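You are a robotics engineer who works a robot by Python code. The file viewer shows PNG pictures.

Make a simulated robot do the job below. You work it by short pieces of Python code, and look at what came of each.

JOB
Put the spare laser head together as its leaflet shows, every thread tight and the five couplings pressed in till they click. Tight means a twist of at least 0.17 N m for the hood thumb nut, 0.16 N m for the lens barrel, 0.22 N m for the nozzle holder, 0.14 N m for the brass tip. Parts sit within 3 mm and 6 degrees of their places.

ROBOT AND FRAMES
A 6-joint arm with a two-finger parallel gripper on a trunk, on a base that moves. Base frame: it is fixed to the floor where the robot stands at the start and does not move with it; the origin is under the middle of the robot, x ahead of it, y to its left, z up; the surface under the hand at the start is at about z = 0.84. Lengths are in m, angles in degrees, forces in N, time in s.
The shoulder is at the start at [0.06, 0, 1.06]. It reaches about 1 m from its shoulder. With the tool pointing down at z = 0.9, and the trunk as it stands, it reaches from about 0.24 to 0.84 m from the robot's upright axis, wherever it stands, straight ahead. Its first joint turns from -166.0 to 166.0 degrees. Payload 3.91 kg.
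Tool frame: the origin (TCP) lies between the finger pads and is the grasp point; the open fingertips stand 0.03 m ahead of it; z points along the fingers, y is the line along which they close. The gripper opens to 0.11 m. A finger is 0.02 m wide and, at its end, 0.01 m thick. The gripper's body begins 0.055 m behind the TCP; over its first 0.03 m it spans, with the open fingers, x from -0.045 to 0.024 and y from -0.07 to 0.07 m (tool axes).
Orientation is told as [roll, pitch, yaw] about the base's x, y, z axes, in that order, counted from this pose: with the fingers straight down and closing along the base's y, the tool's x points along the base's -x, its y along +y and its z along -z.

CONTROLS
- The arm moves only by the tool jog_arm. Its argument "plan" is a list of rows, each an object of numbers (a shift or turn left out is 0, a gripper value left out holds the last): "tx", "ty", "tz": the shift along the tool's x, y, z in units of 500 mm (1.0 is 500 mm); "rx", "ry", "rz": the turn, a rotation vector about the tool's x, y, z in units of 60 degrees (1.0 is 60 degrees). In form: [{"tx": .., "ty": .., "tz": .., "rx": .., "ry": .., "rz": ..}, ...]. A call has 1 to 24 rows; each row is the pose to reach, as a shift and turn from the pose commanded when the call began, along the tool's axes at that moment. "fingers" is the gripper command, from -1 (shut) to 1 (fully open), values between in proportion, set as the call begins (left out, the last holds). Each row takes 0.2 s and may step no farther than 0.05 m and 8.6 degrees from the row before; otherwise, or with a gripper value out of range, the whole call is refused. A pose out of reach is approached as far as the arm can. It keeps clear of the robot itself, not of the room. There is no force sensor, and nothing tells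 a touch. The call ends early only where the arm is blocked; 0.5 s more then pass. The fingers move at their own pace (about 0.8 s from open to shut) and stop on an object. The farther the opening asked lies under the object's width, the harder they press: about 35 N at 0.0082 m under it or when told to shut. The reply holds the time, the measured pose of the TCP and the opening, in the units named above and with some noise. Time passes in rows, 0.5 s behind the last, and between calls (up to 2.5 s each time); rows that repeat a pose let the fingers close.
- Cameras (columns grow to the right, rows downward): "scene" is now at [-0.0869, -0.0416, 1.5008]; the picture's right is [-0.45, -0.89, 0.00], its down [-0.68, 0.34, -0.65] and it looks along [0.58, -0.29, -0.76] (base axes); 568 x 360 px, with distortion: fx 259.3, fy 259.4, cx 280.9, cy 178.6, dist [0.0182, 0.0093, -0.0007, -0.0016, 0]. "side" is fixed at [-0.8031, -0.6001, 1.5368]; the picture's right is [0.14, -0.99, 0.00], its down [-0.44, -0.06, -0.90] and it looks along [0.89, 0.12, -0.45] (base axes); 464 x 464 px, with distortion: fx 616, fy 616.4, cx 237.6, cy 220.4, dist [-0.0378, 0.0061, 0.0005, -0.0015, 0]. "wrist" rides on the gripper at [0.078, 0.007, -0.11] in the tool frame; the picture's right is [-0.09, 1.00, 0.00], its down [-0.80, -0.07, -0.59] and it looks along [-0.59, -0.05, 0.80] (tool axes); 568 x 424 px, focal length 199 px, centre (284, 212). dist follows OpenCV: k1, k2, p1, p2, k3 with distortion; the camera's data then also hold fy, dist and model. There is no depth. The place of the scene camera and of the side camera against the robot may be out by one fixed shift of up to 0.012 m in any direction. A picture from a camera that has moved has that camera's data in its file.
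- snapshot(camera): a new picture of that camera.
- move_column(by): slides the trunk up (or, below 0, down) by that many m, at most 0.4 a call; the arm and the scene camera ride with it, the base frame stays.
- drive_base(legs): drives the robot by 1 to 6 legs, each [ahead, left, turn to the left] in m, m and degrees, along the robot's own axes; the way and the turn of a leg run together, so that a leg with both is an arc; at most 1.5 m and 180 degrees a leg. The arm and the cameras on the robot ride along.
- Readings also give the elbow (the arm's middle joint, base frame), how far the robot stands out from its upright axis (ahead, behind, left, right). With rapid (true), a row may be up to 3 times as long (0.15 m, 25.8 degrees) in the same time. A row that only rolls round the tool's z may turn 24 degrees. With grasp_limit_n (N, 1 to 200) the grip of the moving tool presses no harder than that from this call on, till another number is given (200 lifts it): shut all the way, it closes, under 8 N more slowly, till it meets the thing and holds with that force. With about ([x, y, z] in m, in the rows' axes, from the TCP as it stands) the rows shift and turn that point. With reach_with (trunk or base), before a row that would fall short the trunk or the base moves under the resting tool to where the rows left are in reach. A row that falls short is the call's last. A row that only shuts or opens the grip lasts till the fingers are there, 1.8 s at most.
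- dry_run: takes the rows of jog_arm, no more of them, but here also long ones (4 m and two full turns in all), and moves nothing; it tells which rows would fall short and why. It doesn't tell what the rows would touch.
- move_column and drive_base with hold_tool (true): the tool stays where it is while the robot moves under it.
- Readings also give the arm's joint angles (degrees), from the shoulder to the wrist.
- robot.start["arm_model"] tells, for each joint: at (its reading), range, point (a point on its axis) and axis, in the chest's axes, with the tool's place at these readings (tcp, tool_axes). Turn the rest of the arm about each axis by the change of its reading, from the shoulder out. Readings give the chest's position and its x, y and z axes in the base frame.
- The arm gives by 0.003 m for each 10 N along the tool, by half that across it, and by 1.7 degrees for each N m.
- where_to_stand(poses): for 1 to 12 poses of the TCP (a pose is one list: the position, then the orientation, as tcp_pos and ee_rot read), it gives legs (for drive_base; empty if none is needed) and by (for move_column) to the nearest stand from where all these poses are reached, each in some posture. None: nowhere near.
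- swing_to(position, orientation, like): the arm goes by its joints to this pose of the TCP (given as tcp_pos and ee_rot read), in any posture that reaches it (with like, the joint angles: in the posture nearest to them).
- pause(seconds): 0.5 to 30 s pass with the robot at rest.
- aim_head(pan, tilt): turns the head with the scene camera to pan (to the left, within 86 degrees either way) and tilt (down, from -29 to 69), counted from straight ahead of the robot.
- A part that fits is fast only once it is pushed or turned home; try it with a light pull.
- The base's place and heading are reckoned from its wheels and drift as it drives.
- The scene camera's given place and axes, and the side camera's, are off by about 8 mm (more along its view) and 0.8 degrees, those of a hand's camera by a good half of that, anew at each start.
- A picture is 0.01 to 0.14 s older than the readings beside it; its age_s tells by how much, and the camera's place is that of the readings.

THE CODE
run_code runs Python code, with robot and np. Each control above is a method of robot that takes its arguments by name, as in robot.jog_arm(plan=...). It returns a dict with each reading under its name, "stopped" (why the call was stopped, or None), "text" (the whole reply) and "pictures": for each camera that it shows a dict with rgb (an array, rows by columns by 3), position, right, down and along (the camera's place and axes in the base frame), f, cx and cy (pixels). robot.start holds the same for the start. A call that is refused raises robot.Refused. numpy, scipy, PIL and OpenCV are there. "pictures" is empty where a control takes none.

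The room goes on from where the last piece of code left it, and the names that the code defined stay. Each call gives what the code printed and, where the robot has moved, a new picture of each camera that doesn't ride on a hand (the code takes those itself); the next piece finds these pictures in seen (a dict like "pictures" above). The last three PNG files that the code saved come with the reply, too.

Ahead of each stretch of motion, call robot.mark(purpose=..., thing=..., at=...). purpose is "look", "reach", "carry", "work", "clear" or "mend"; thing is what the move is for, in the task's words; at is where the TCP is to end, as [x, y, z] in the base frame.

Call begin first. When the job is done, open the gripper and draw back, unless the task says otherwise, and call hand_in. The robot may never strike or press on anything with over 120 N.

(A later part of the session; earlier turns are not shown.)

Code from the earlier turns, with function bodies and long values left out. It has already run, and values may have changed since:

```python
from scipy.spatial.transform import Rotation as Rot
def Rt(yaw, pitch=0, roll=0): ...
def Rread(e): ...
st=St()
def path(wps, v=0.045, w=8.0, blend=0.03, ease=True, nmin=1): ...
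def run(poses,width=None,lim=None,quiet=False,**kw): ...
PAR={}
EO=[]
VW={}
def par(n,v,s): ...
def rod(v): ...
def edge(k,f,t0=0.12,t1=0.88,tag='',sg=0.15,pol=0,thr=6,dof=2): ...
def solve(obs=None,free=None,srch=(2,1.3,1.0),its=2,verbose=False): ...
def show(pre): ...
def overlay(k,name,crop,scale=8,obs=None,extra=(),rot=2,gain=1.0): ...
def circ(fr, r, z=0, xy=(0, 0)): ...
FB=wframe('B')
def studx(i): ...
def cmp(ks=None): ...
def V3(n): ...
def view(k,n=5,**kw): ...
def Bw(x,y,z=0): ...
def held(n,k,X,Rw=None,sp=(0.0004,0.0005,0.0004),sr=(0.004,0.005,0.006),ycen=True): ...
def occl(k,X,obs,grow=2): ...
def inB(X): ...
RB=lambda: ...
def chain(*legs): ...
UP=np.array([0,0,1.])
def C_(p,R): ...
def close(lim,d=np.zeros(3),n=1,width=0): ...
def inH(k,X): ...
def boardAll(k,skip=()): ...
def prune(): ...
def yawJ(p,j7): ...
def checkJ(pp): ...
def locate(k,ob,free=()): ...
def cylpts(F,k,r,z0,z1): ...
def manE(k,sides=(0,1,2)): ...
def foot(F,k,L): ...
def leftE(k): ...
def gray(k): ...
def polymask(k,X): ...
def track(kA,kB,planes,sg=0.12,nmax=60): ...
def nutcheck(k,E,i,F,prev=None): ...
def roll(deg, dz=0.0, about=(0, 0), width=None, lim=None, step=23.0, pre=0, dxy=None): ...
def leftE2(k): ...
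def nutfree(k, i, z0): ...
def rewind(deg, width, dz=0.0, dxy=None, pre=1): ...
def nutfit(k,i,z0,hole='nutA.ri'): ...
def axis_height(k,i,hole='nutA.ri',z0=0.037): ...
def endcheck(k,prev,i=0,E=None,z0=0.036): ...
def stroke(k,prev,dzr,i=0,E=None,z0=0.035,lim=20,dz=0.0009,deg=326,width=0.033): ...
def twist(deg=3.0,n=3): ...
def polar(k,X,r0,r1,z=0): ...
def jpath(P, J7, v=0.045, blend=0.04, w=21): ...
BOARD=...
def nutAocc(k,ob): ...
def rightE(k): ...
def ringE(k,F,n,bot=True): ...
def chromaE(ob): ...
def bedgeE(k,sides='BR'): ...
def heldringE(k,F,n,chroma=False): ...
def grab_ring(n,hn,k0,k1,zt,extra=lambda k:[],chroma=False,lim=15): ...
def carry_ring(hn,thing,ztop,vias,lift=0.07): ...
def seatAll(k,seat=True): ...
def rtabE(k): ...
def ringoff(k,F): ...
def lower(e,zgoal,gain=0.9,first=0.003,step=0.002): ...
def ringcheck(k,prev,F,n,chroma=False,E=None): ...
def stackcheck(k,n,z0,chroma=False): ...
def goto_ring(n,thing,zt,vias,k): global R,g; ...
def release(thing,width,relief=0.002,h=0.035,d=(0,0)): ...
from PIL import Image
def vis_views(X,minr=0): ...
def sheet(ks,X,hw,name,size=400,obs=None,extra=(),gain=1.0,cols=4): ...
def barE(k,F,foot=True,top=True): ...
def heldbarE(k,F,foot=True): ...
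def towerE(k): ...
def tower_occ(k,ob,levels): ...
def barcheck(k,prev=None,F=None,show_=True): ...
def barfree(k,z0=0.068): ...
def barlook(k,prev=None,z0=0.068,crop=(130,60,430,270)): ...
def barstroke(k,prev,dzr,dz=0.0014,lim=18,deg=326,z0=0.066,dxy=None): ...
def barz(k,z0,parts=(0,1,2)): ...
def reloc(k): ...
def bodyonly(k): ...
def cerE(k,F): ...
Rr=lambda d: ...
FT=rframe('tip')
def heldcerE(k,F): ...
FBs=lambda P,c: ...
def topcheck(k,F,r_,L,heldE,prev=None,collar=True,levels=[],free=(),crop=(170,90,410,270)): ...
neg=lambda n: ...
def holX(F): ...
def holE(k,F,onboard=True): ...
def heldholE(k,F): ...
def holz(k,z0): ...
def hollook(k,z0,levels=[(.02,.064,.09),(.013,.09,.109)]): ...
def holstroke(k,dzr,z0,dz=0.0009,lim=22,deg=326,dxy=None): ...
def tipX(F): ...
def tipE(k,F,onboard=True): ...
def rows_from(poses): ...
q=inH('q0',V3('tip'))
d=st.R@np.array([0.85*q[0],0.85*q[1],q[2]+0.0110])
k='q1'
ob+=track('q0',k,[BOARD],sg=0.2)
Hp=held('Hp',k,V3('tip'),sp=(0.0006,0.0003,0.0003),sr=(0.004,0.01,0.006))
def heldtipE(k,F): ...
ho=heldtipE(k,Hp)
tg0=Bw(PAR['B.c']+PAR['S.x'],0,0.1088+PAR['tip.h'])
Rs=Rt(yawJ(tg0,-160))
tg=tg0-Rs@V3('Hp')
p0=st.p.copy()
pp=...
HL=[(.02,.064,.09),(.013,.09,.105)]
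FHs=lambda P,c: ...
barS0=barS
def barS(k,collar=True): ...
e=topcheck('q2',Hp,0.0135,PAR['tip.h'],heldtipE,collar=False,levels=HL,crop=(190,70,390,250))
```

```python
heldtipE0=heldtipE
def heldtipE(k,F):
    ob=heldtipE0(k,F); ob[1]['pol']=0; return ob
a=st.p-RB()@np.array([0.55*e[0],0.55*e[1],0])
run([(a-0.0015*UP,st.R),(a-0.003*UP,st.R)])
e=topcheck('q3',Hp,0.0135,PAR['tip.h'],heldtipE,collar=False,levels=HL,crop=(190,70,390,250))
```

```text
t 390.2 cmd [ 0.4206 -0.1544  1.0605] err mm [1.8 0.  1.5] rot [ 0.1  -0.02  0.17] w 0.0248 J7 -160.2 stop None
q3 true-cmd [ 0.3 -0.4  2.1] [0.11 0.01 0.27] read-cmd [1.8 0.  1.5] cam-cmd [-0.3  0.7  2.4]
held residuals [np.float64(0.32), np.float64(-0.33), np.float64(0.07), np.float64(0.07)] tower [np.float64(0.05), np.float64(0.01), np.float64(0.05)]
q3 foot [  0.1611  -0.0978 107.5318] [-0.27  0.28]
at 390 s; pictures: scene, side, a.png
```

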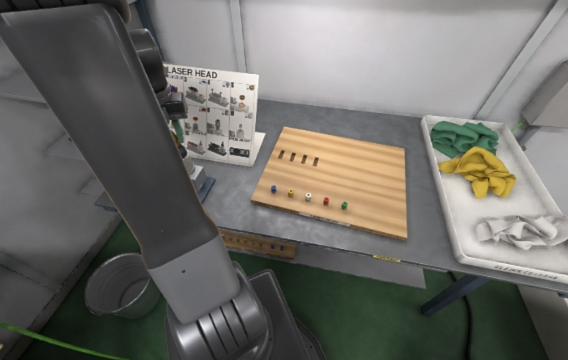

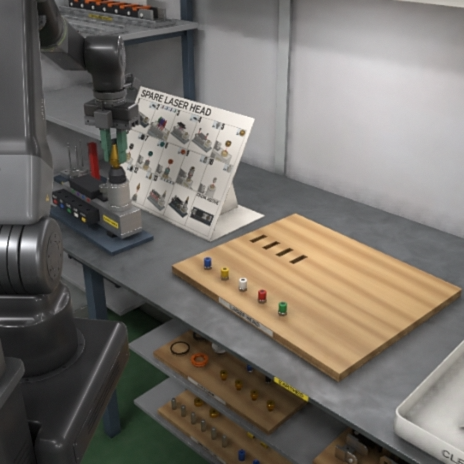

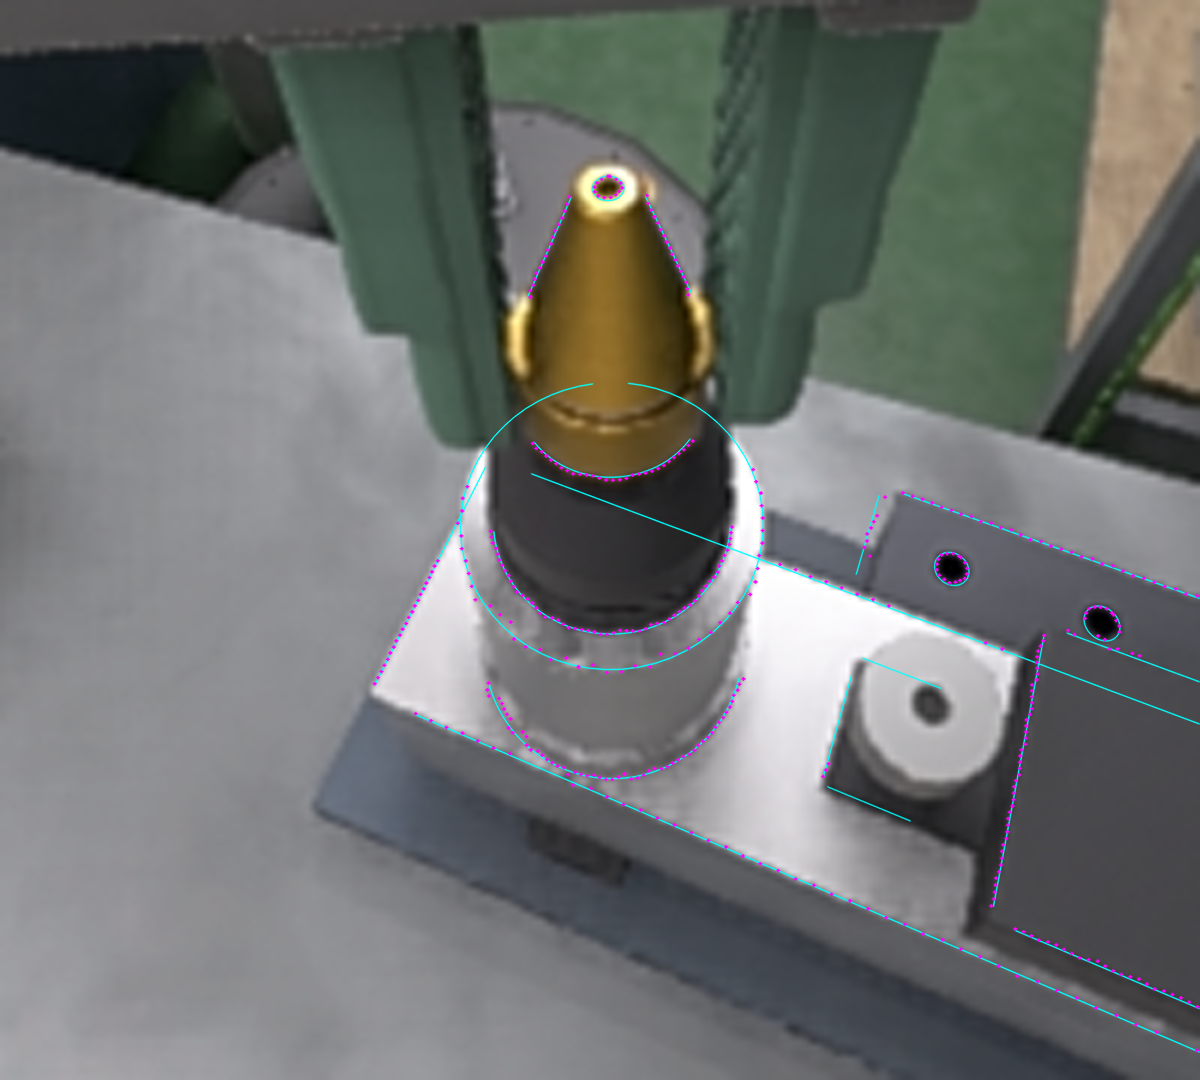

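```python
lower(e,0.0993,gain=0.0,first=0.003,step=0.002)
e=topcheck('q4',Hp,0.0135,PAR['tip.h'],heldtipE,collar=False,levels=HL,crop=(190,70,390,250))
```

```text
t 391.4 cmd [ 0.4206 -0.1544  1.0523] err mm [0.1 0.  3.8] rot [ 0.06 -0.22  0.17] w 0.0243 J7 -160.1 stop None
q4 true-cmd [-0.  -0.5  4.2] [ 0.05 -0.2   0.27] read-cmd [0.1 0.  3.8] cam-cmd [-2.1  0.4  3.9]
held residuals [np.float64(0.41), np.float64(-0.23), np.float64(-0.08), np.float64(0.06)] tower [np.float64(-0.06), np.float64(-0.03), np.float64(0.14)]
q4 foot [ -0.0649   0.0224 101.3985] [-0.36  0.48]
at 391 s; pictures: scene, side, a.png
```

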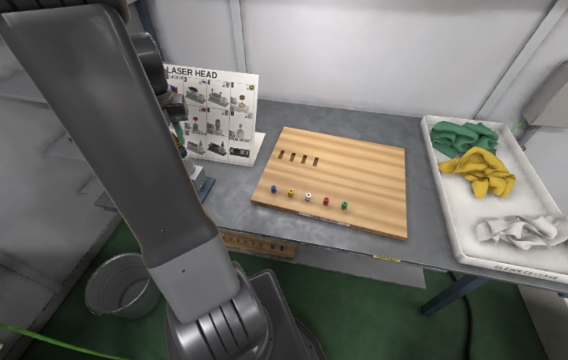

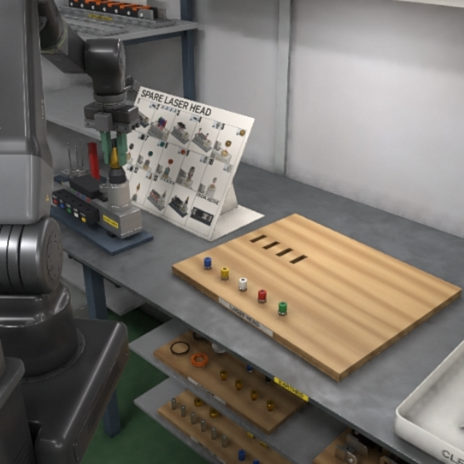

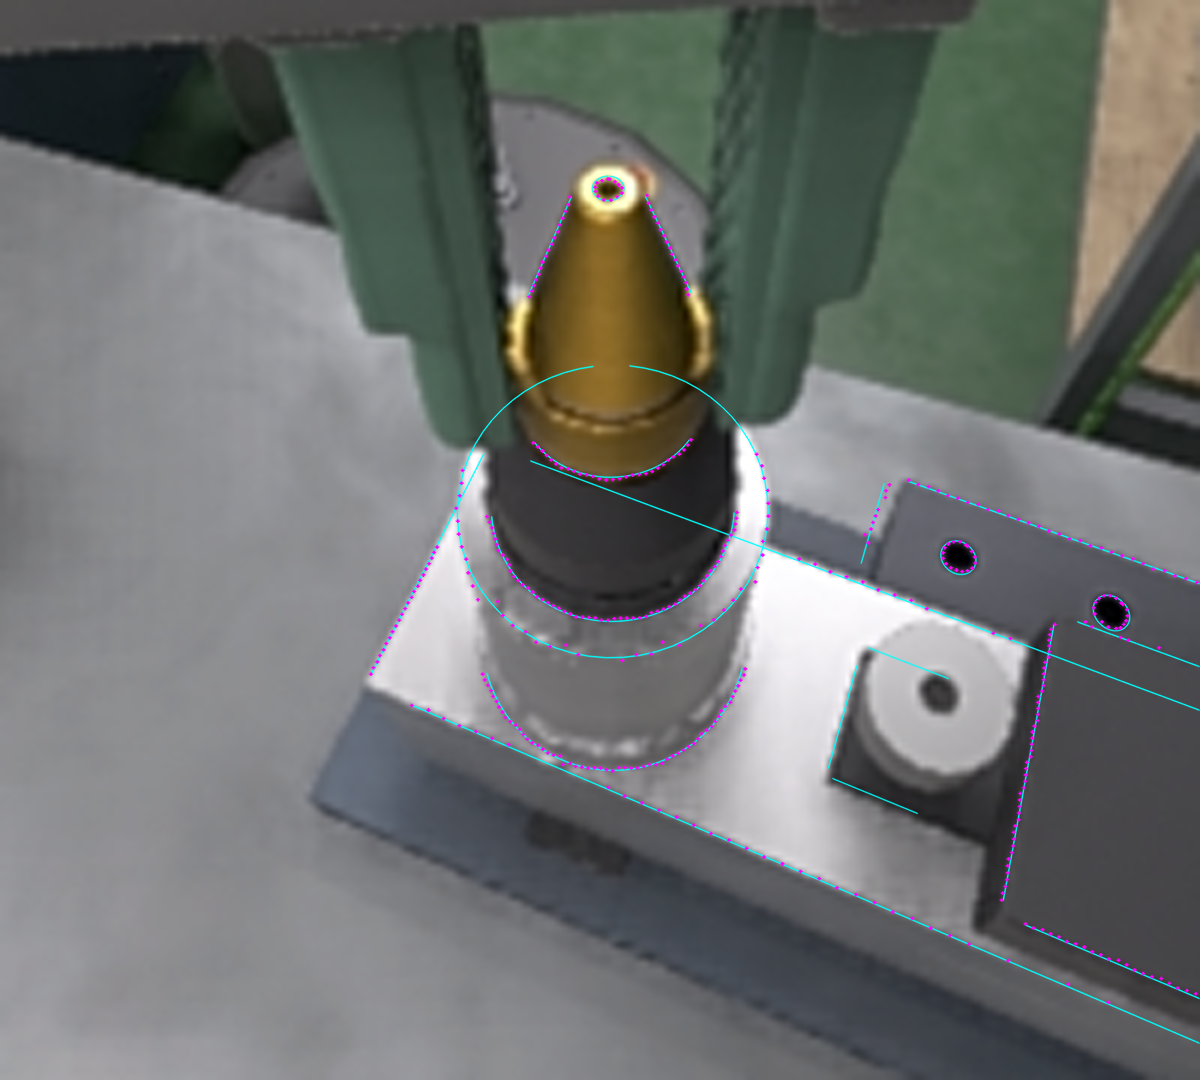

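```python
robot.mark(purpose='work',thing='brass tip',at=(st.p-0.003*UP).tolist())
def tipz(k,z0):
    out=[]; allo=[]
    for j in range(2):
        n='Pz%d'%j+k; X=Bw(PAR['B.c']+PAR['S.x'],PAR['S.y'],z0+PAR['tip.h'])
        for a,v,sg in zip('xyz',X,(1e-6,1e-6,.003)): par(n+'.'+a,v,sg)
        par(n+'.u',0,0.001)
        F=lambda P,c,n=n:(V3_(P,n)+P[n+'.u']*c['R'][:,1],np.eye(3))
        ho=[[edge(k,circ(F,'tip.ri'),0,0.98,'tip_h',pol=1,dof=3)],[edge(k,circ(F,'tip.rf',neg('tip.h')),0.35,0.65,'tip_f',sg=0.25)]][j]
        for o in ho:o['nomask']=True
        try: solve(ho,lambda m:m.startswith(n+'.'),srch=(2.5,1.5,1))
        except Exception as ex: print('no edge',j)
        EO[:]=[o for o in EO if not any(o is h for h in ho)]; allo+=ho
        out.append(inB(V3(n))[2]-PAR['tip.h'])
    print(k,'tip foot by hole/foot',np.round(np.array(out)*1e3,2),'axis at foot in hand',np.round(inH(k,Bw(PAR['B.c']+PAR['S.x'],PAR['S.y'],np.mean(out)))*1e3,2)); return np.mean(out),allo
V3_=lambda P,n:np.array([P[n+'.x'],P[n+'.y'],P[n+'.z']])
def tiplook(k,z0):
    levels=HL+[(.0135,.097,.115),(.004,.115,.146)]
    view(k); ob=[o for o in towerE(k) if o['tag'] not in('ht_s','man_r')]+[edge(k,circ(FB,'nutA.ri',0.0341,(studx(1),0)),0,0.98,'nh',pol=1,dof=3)]; tower_occ(k,ob,[(.0275,0,.066)]+levels); o2=barS(k,False); tower_occ(k,o2[:1],levels); ob+=o2
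    solve(ob,lambda m:m.startswith(k+'.'),srch=(3,2,1)); prune(); cmp([k]); VW[k]['contact']=True
    z,ho=tipz(k,z0); overlay(k,'a.png',(190,60,390,260),5,obs=ob+ho,gain=1.2); return z
tipz('q4',0.1014)
roll(325,dz=0.0)
z=tiplook('q5',0.1004)
```

```text
q4 tip foot by hole/foot [101.64 101.12] axis at foot in hand [ 0.32  0.05 34.26]
t 395.0 roll 325 cmd [ 0.4206 -0.1544  1.0523] err mm [-0.7  1.2  3.3] rot [0.   0.   0.27] w 0.0243 J7 164.9 stop None
q5 true-cmd [ 0.2 -0.4  3.1] [-0.01  0.02  0.28] read-cmd [-0.7  1.2  3.3] cam-cmd [-2.1  0.7  4.2]
q5 tip foot by hole/foot [100.64  99.75] axis at foot in hand [ 0.12  0.2  34.34]
at 395 s; pictures: scene, side, a.png
```

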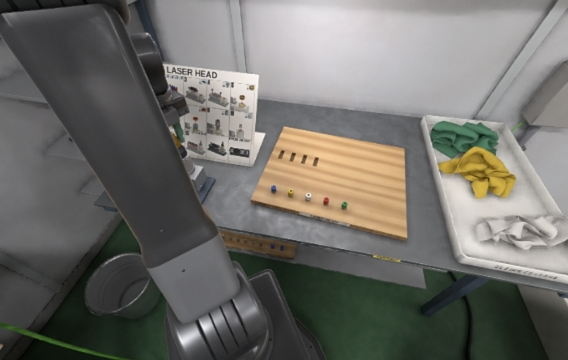

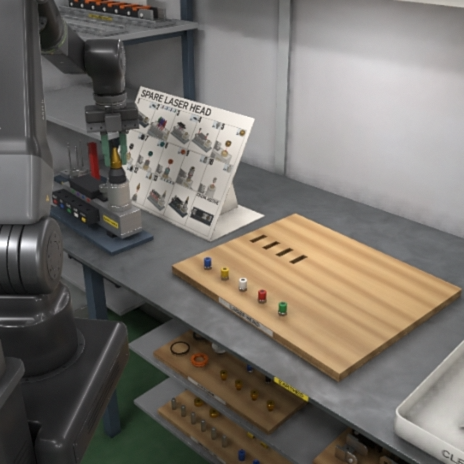

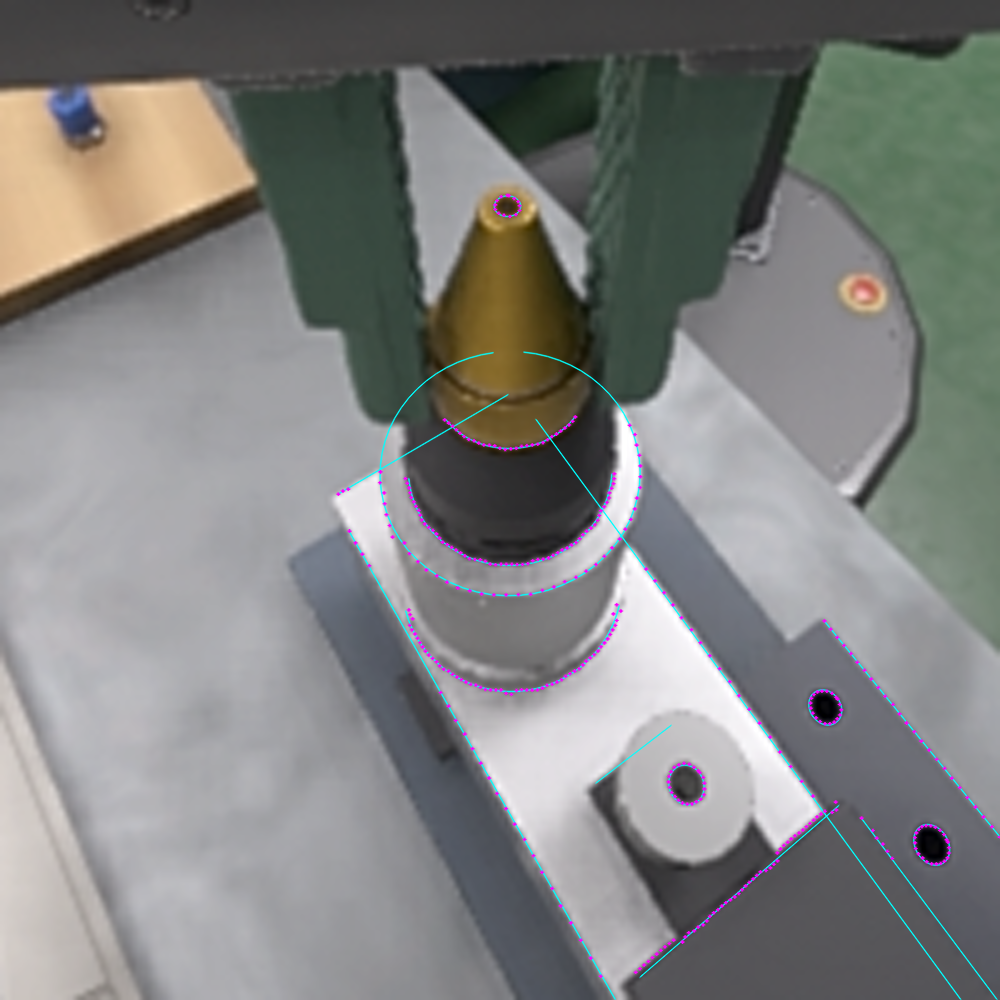

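```python
def tipstroke(k,dzr,z0,dz=0.0009,lim=22,deg=326,dxy=None,back=None):
    rewind(back or deg,0.035,dz=dzr,pre=1,dxy=dxy)
    roll(deg,dz=dz,width=0,lim=lim,pre=2)
    return tiplook(k,z0)
z=tipstroke('q6',-0.0016,0.0994)
```

```text
t 398.6 rewind cmd [ 0.4206 -0.1544  1.0539] err mm [-1.9 -1.4  1.4] w 0.0354 J7 -161.0 stop None
t 403.1 roll 326 cmd [ 0.4206 -0.1544  1.053 ] err mm [0.1 0.4 0.5] rot [0.09 0.04 0.27] w 0.0246 J7 164.8 stop None
q6 true-cmd [-0.  -0.7  0.7] [0.07 0.05 0.3 ] read-cmd [0.1 0.4 0.5] cam-cmd [-0.9  1.1  1.6]
q6 tip foot by hole/foot [99.61 98.84] axis at foot in hand [ 0.41  0.11 33.6 ]
at 403 s; pictures: scene, side, a.png
```

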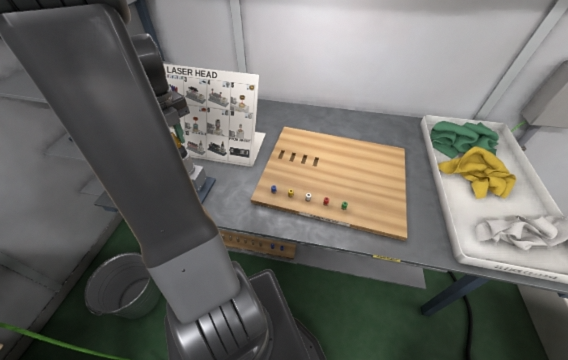

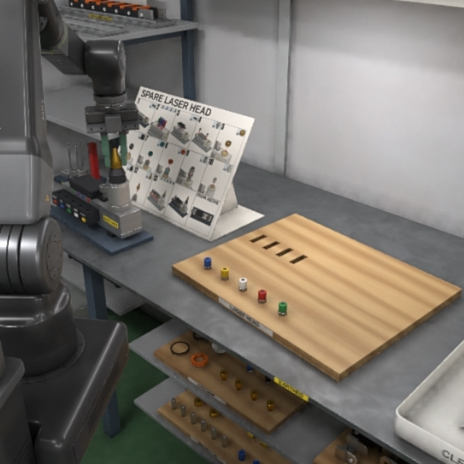

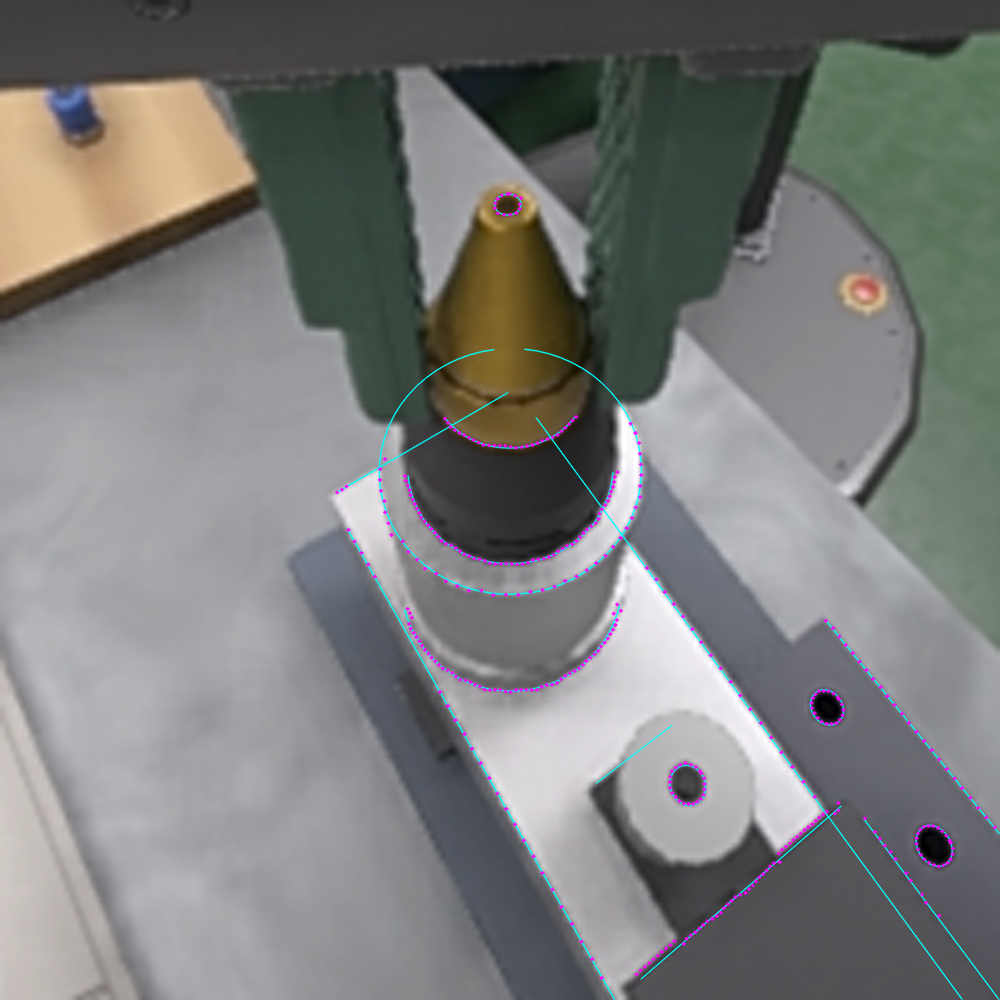

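```python
z=tipstroke('q7',-0.0002,0.0984)
```

```text
t 406.9 rewind cmd [ 0.4206 -0.1544  1.0532] err mm [-1.3  0.5  0.1] w 0.0355 J7 -161.1 stop None
t 411.4 roll 326 cmd [ 0.4206 -0.1544  1.0523] err mm [ 0.4 -0.7  0.8] rot [ 0.    0.   -0.03] w 0.0246 J7 165.1 stop None
q7 true-cmd [-0.1 -0.7  0.3] [-0.03  0.03  0.08] read-cmd [ 0.4 -0.7  0.8] cam-cmd [-1.  -0.4 -0. ]
q7 tip foot by hole/foot [98.72 97.85] axis at foot in hand [ 0.55  0.08 33.45]
at 411 s; pictures: scene, side, a.png
```

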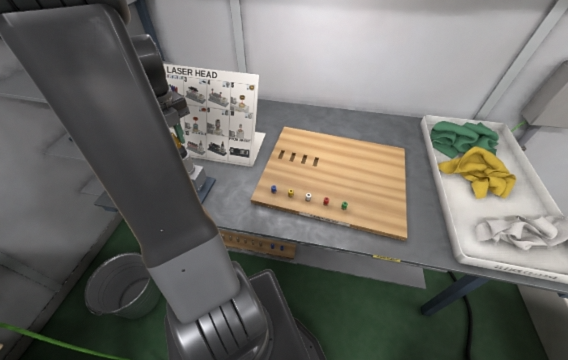

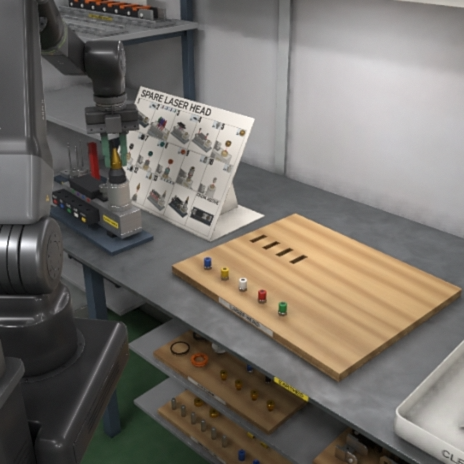

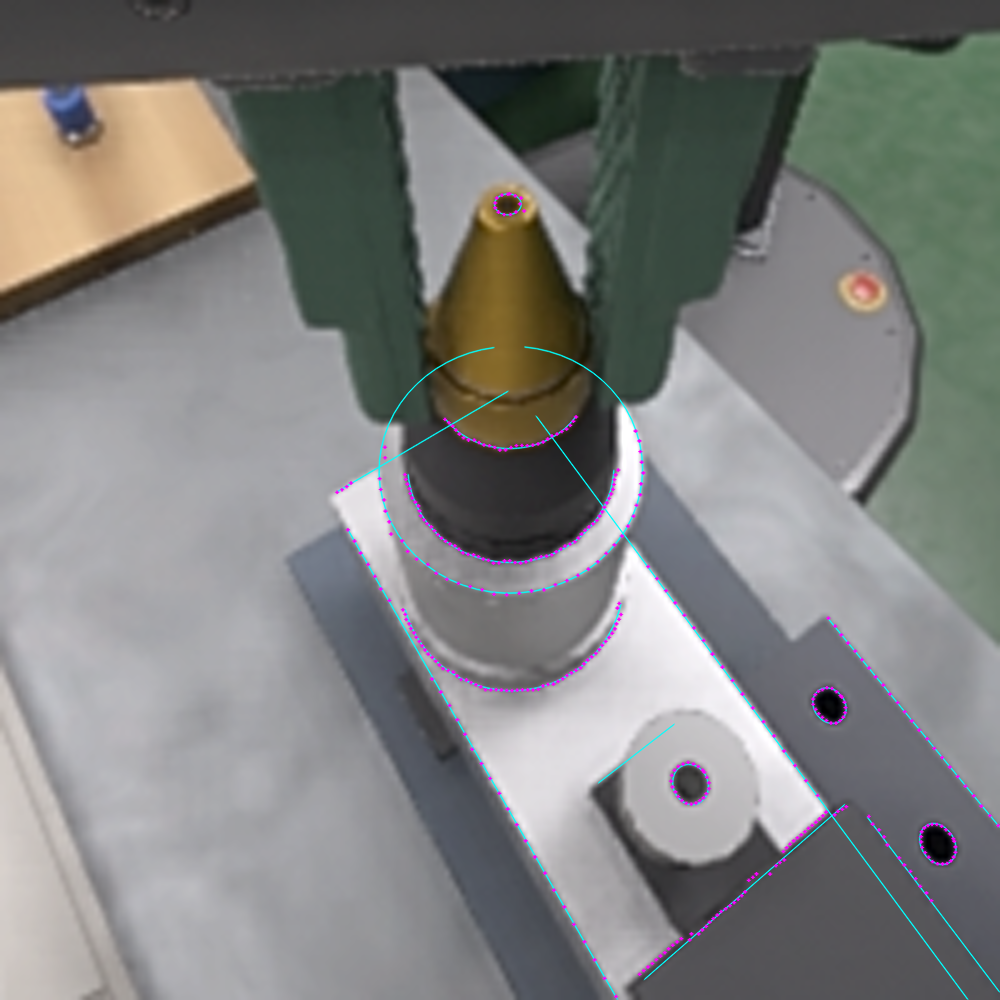

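```python
z=tipstroke('q8',-0.0002,0.0977,dz=0.0006,lim=28,deg=316,back=326,dxy=st.R@np.array([0.0003,0,0]))
```

```text
t 415.3 rewind cmd [ 0.4209 -0.1543  1.0525] err mm [-2.   0.1  0.5] w 0.0355 J7 -161.0 stop None
t 419.7 roll 316 cmd [ 0.4209 -0.1543  1.0519] err mm [0.7 1.  0.4] rot [0.03 0.14 0.17] w 0.025 J7 154.8 stop None
q8 true-cmd [-0.1 -0.6  0.3] [0.06 0.05 0.27] read-cmd [0.7 1.  0.4] cam-cmd [-1.3  0.5 -0.1]
q8 tip foot by hole/foot [98.15 97.43] axis at foot in hand [ 0.06  0.25 33.55]
at 420 s; pictures: scene, side, a.png
```

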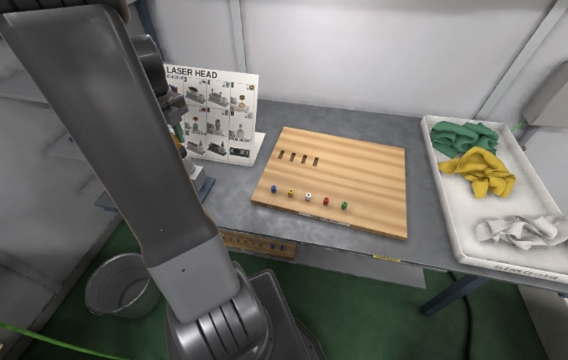

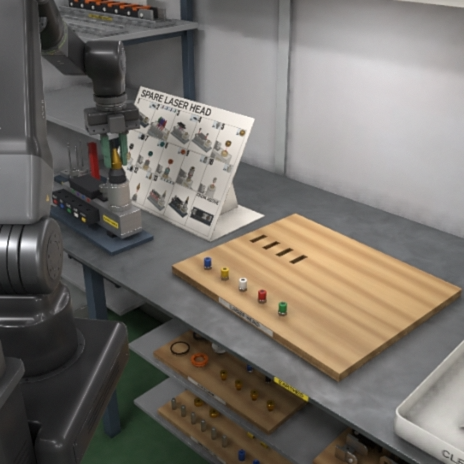

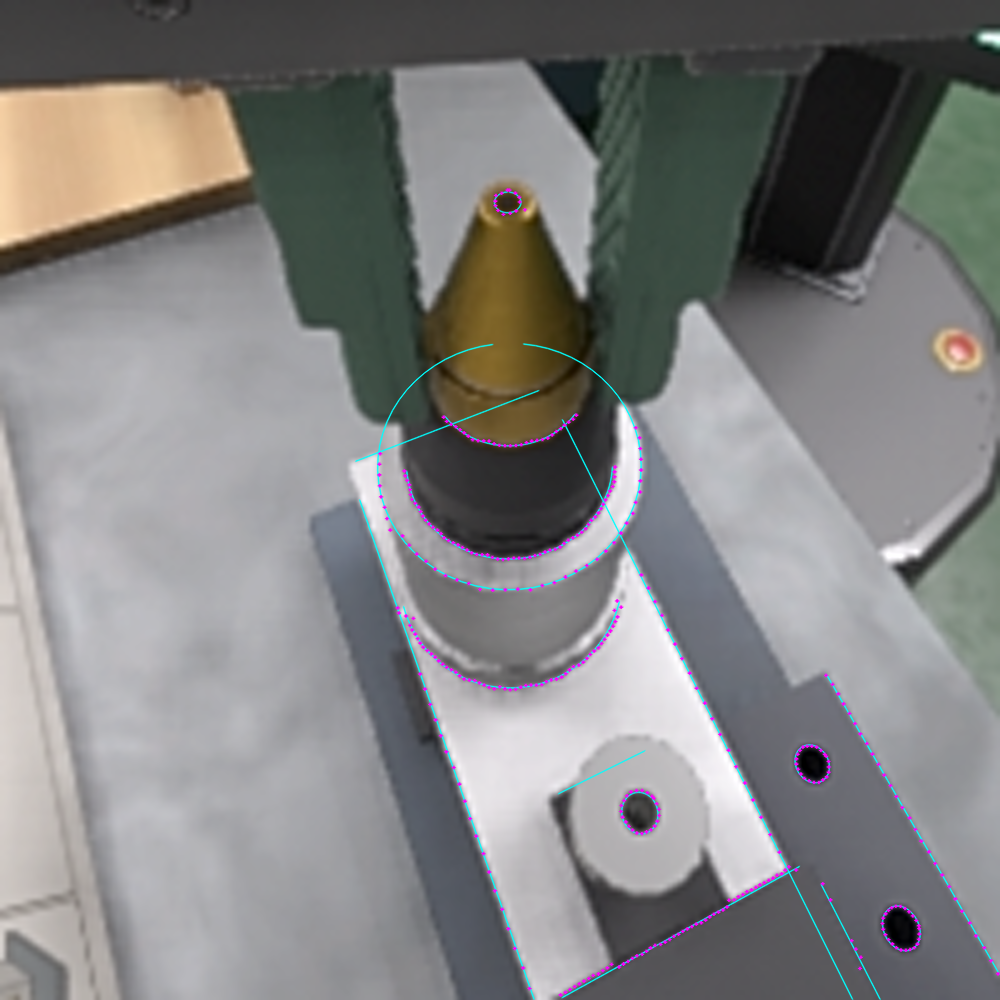

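```python
rows=[dict(rz=a/60) for a in(0.5,2,4,6,8)]
r=robot.jog_arm(plan=rows,fingers=-1,grasp_limit_n=35); st.last=r; st.R=st.R@rod([0,0,np.radians(8)])
print(r['clock'],'lag',np.round(Rot.from_matrix(Rread(r['ee_rot'])@st.R.T).as_rotvec(degrees=True),2),r['gripper_width'],r['joint angles'][-1],r['stopped'])
z=tiplook('q9',0.0977)
```

```text
421.5 lag [0.01 0.22 0.07] 0.0243 163.1 None
q9 true-cmd [ 0.  -0.7  0.5] [-0.08  0.19  0.15] read-cmd [0.6 1.  0.5] cam-cmd [-1.6  1.9  0.3]
q9 tip foot by hole/foot [98.28 97.35] axis at foot in hand [ 0.18  0.08 33.66]
at 422 s; pictures: scene, side, a.png
```

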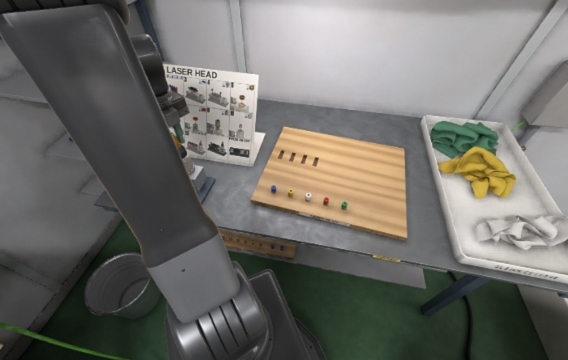

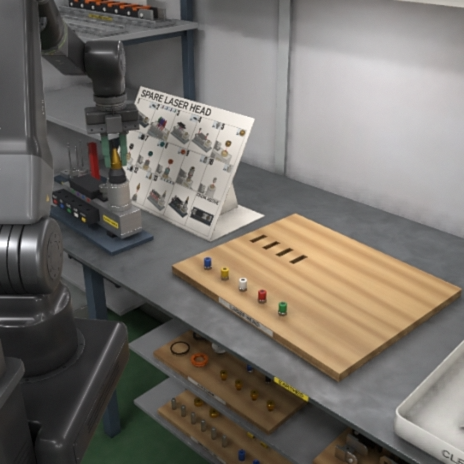

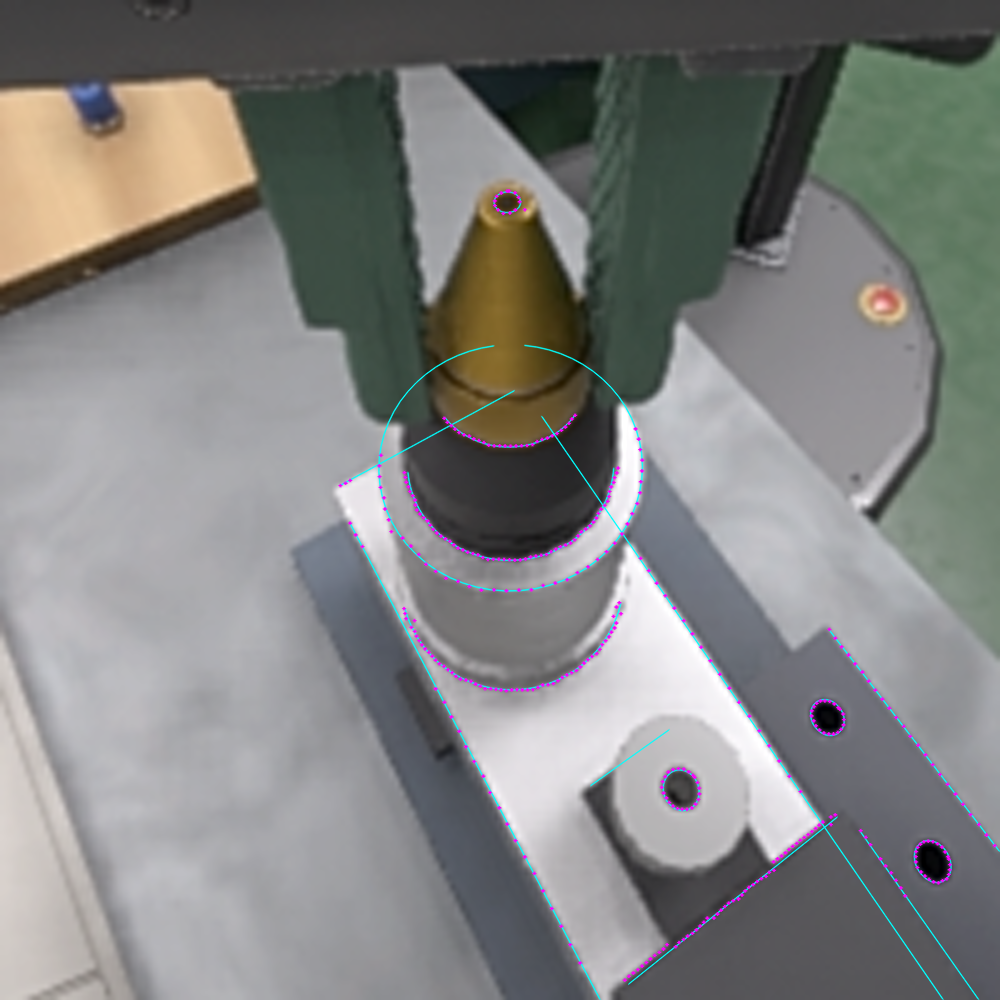

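```python
twist(2.6,2)
z=tiplook('q10',0.0977)
```

```text
t 422.2 twist lag [-0.04  0.09  0.37] err [0.4 0.8 0.5] w 0.0244 J7 165.3 None
q10 true-cmd [-0.4 -0.8  0.3] [-0.08  0.23  0.6 ] read-cmd [0.4 0.8 0.5] cam-cmd [-1.8  0.7 -0.1]
q10 tip foot by hole/foot [98.3  97.67] axis at foot in hand [ 0.64  0.14 33.31]
at 422 s; pictures: scene, side, a.png
```

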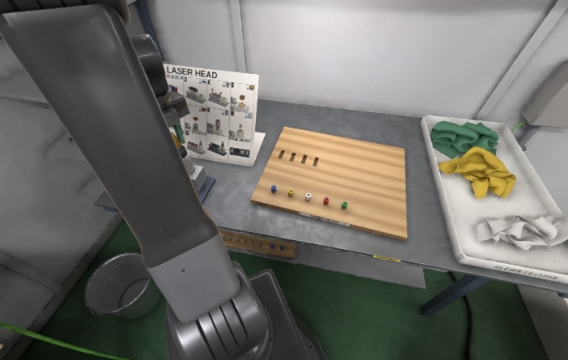

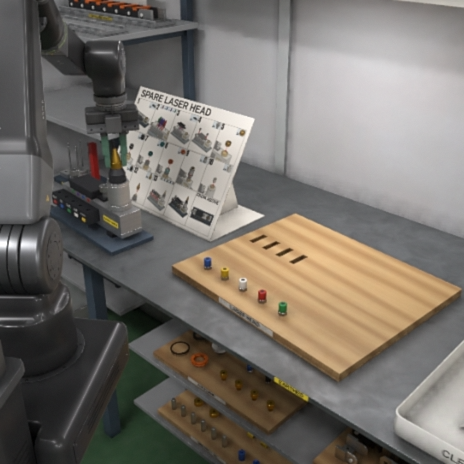

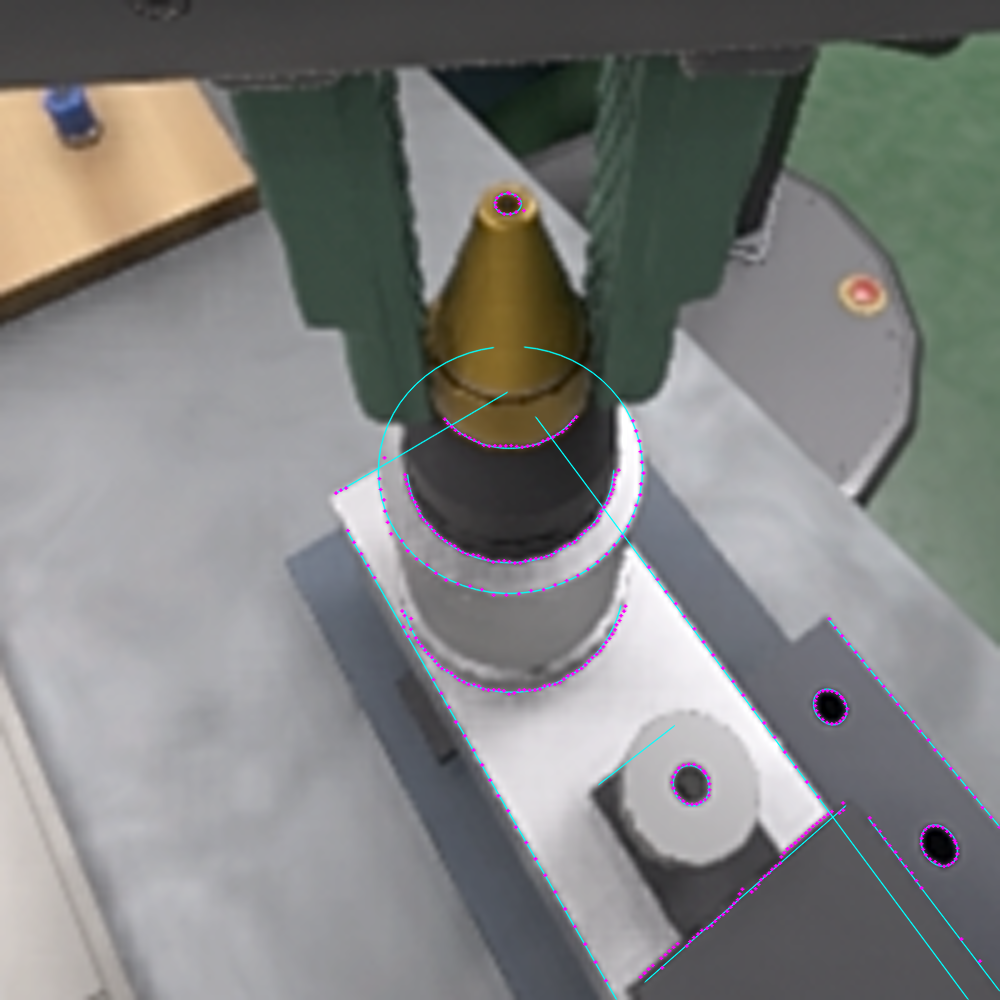

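```python
CN=['cred','cblue','cgreen','cwhite','cyel']
for n in CN:
    show(n); print([(a[0],float(a[1])) for a in vis_views(V3(n)-0.01*UP) if a[1]<0.26])
sheet(['n0','m0','h0','t0'],V3('cred')-0.012*UP,0.02,'a.png')
sheet(['n0','h0','o0','t0'],V3('cwhite')-0.012*UP,0.02,'b.png')
print(VW['leaf']['p']['rgb'].shape)
Image.fromarray(overlay('leaf',None,(0,0,568,424),3,obs=[])).save('c.png')
```

```text
cred.x=176.68(0.20) cred.y=-510.79(0.22) cred.z=881.76(0.22) cred.ri=3.98(0.03)
[('u0', 0.234), ('u1', 0.235), ('d1', 0.231), ('d2', 0.202), ('d3', 0.203), ('n0', 0.195), ('n1', 0.194), ('m0', 0.255), ('m1', 0.256), ('h0', 0.255), ('h1', 0.257)]
cblue.x=283.10(0.15) cblue.y=-384.93(0.18) cblue.z=882.08(0.22) cblue.ri=3.96(0.03)
[('p0', 0.239), ('p1', 0.239), ('r0', 0.25), ('r1', 0.253), ('n0', 0.227), ('n1', 0.227), ('h0', 0.199), ('h1', 0.201)]
cgreen.x=141.19(0.21) cgreen.y=-552.89(0.21) cgreen.z=881.72(0.22) cgreen.ri=4.01(0.03)
[('d0', 0.258), ('d1', 0.205), ('d2', 0.191), ('d3', 0.192), ('n0', 0.213), ('n1', 0.213), ('m0', 0.214), ('m1', 0.214)]
cwhite.x=212.17(0.19) cwhite.y=-468.75(0.27) cwhite.z=881.88(0.27) cwhite.ri=3.76(0.04)
[('g0', 0.236), ('g1', 0.235), ('u0', 0.243), ('u1', 0.245), ('d2', 0.225), ('d3', 0.226), ('n0', 0.191), ('n1', 0.191), ('h0', 0.225), ('h1', 0.227)]
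cyel.x=247.80(0.17) cyel.y=-427.00(0.19) cyel.z=882.05(0.22) cyel.ri=3.81(0.03)
[('g0', 0.248), ('g1', 0.248), ('p0', 0.233), ('p1', 0.232), ('r0', 0.235), ('r1', 0.237), ('d2', 0.258), ('d3', 0.259), ('n0', 0.202), ('n1', 0.202), ('h0', 0.205), ('h1', 0.207)]
(424, 568, 3)
at 422 s; pictures: a.png, b.png, c.png
```

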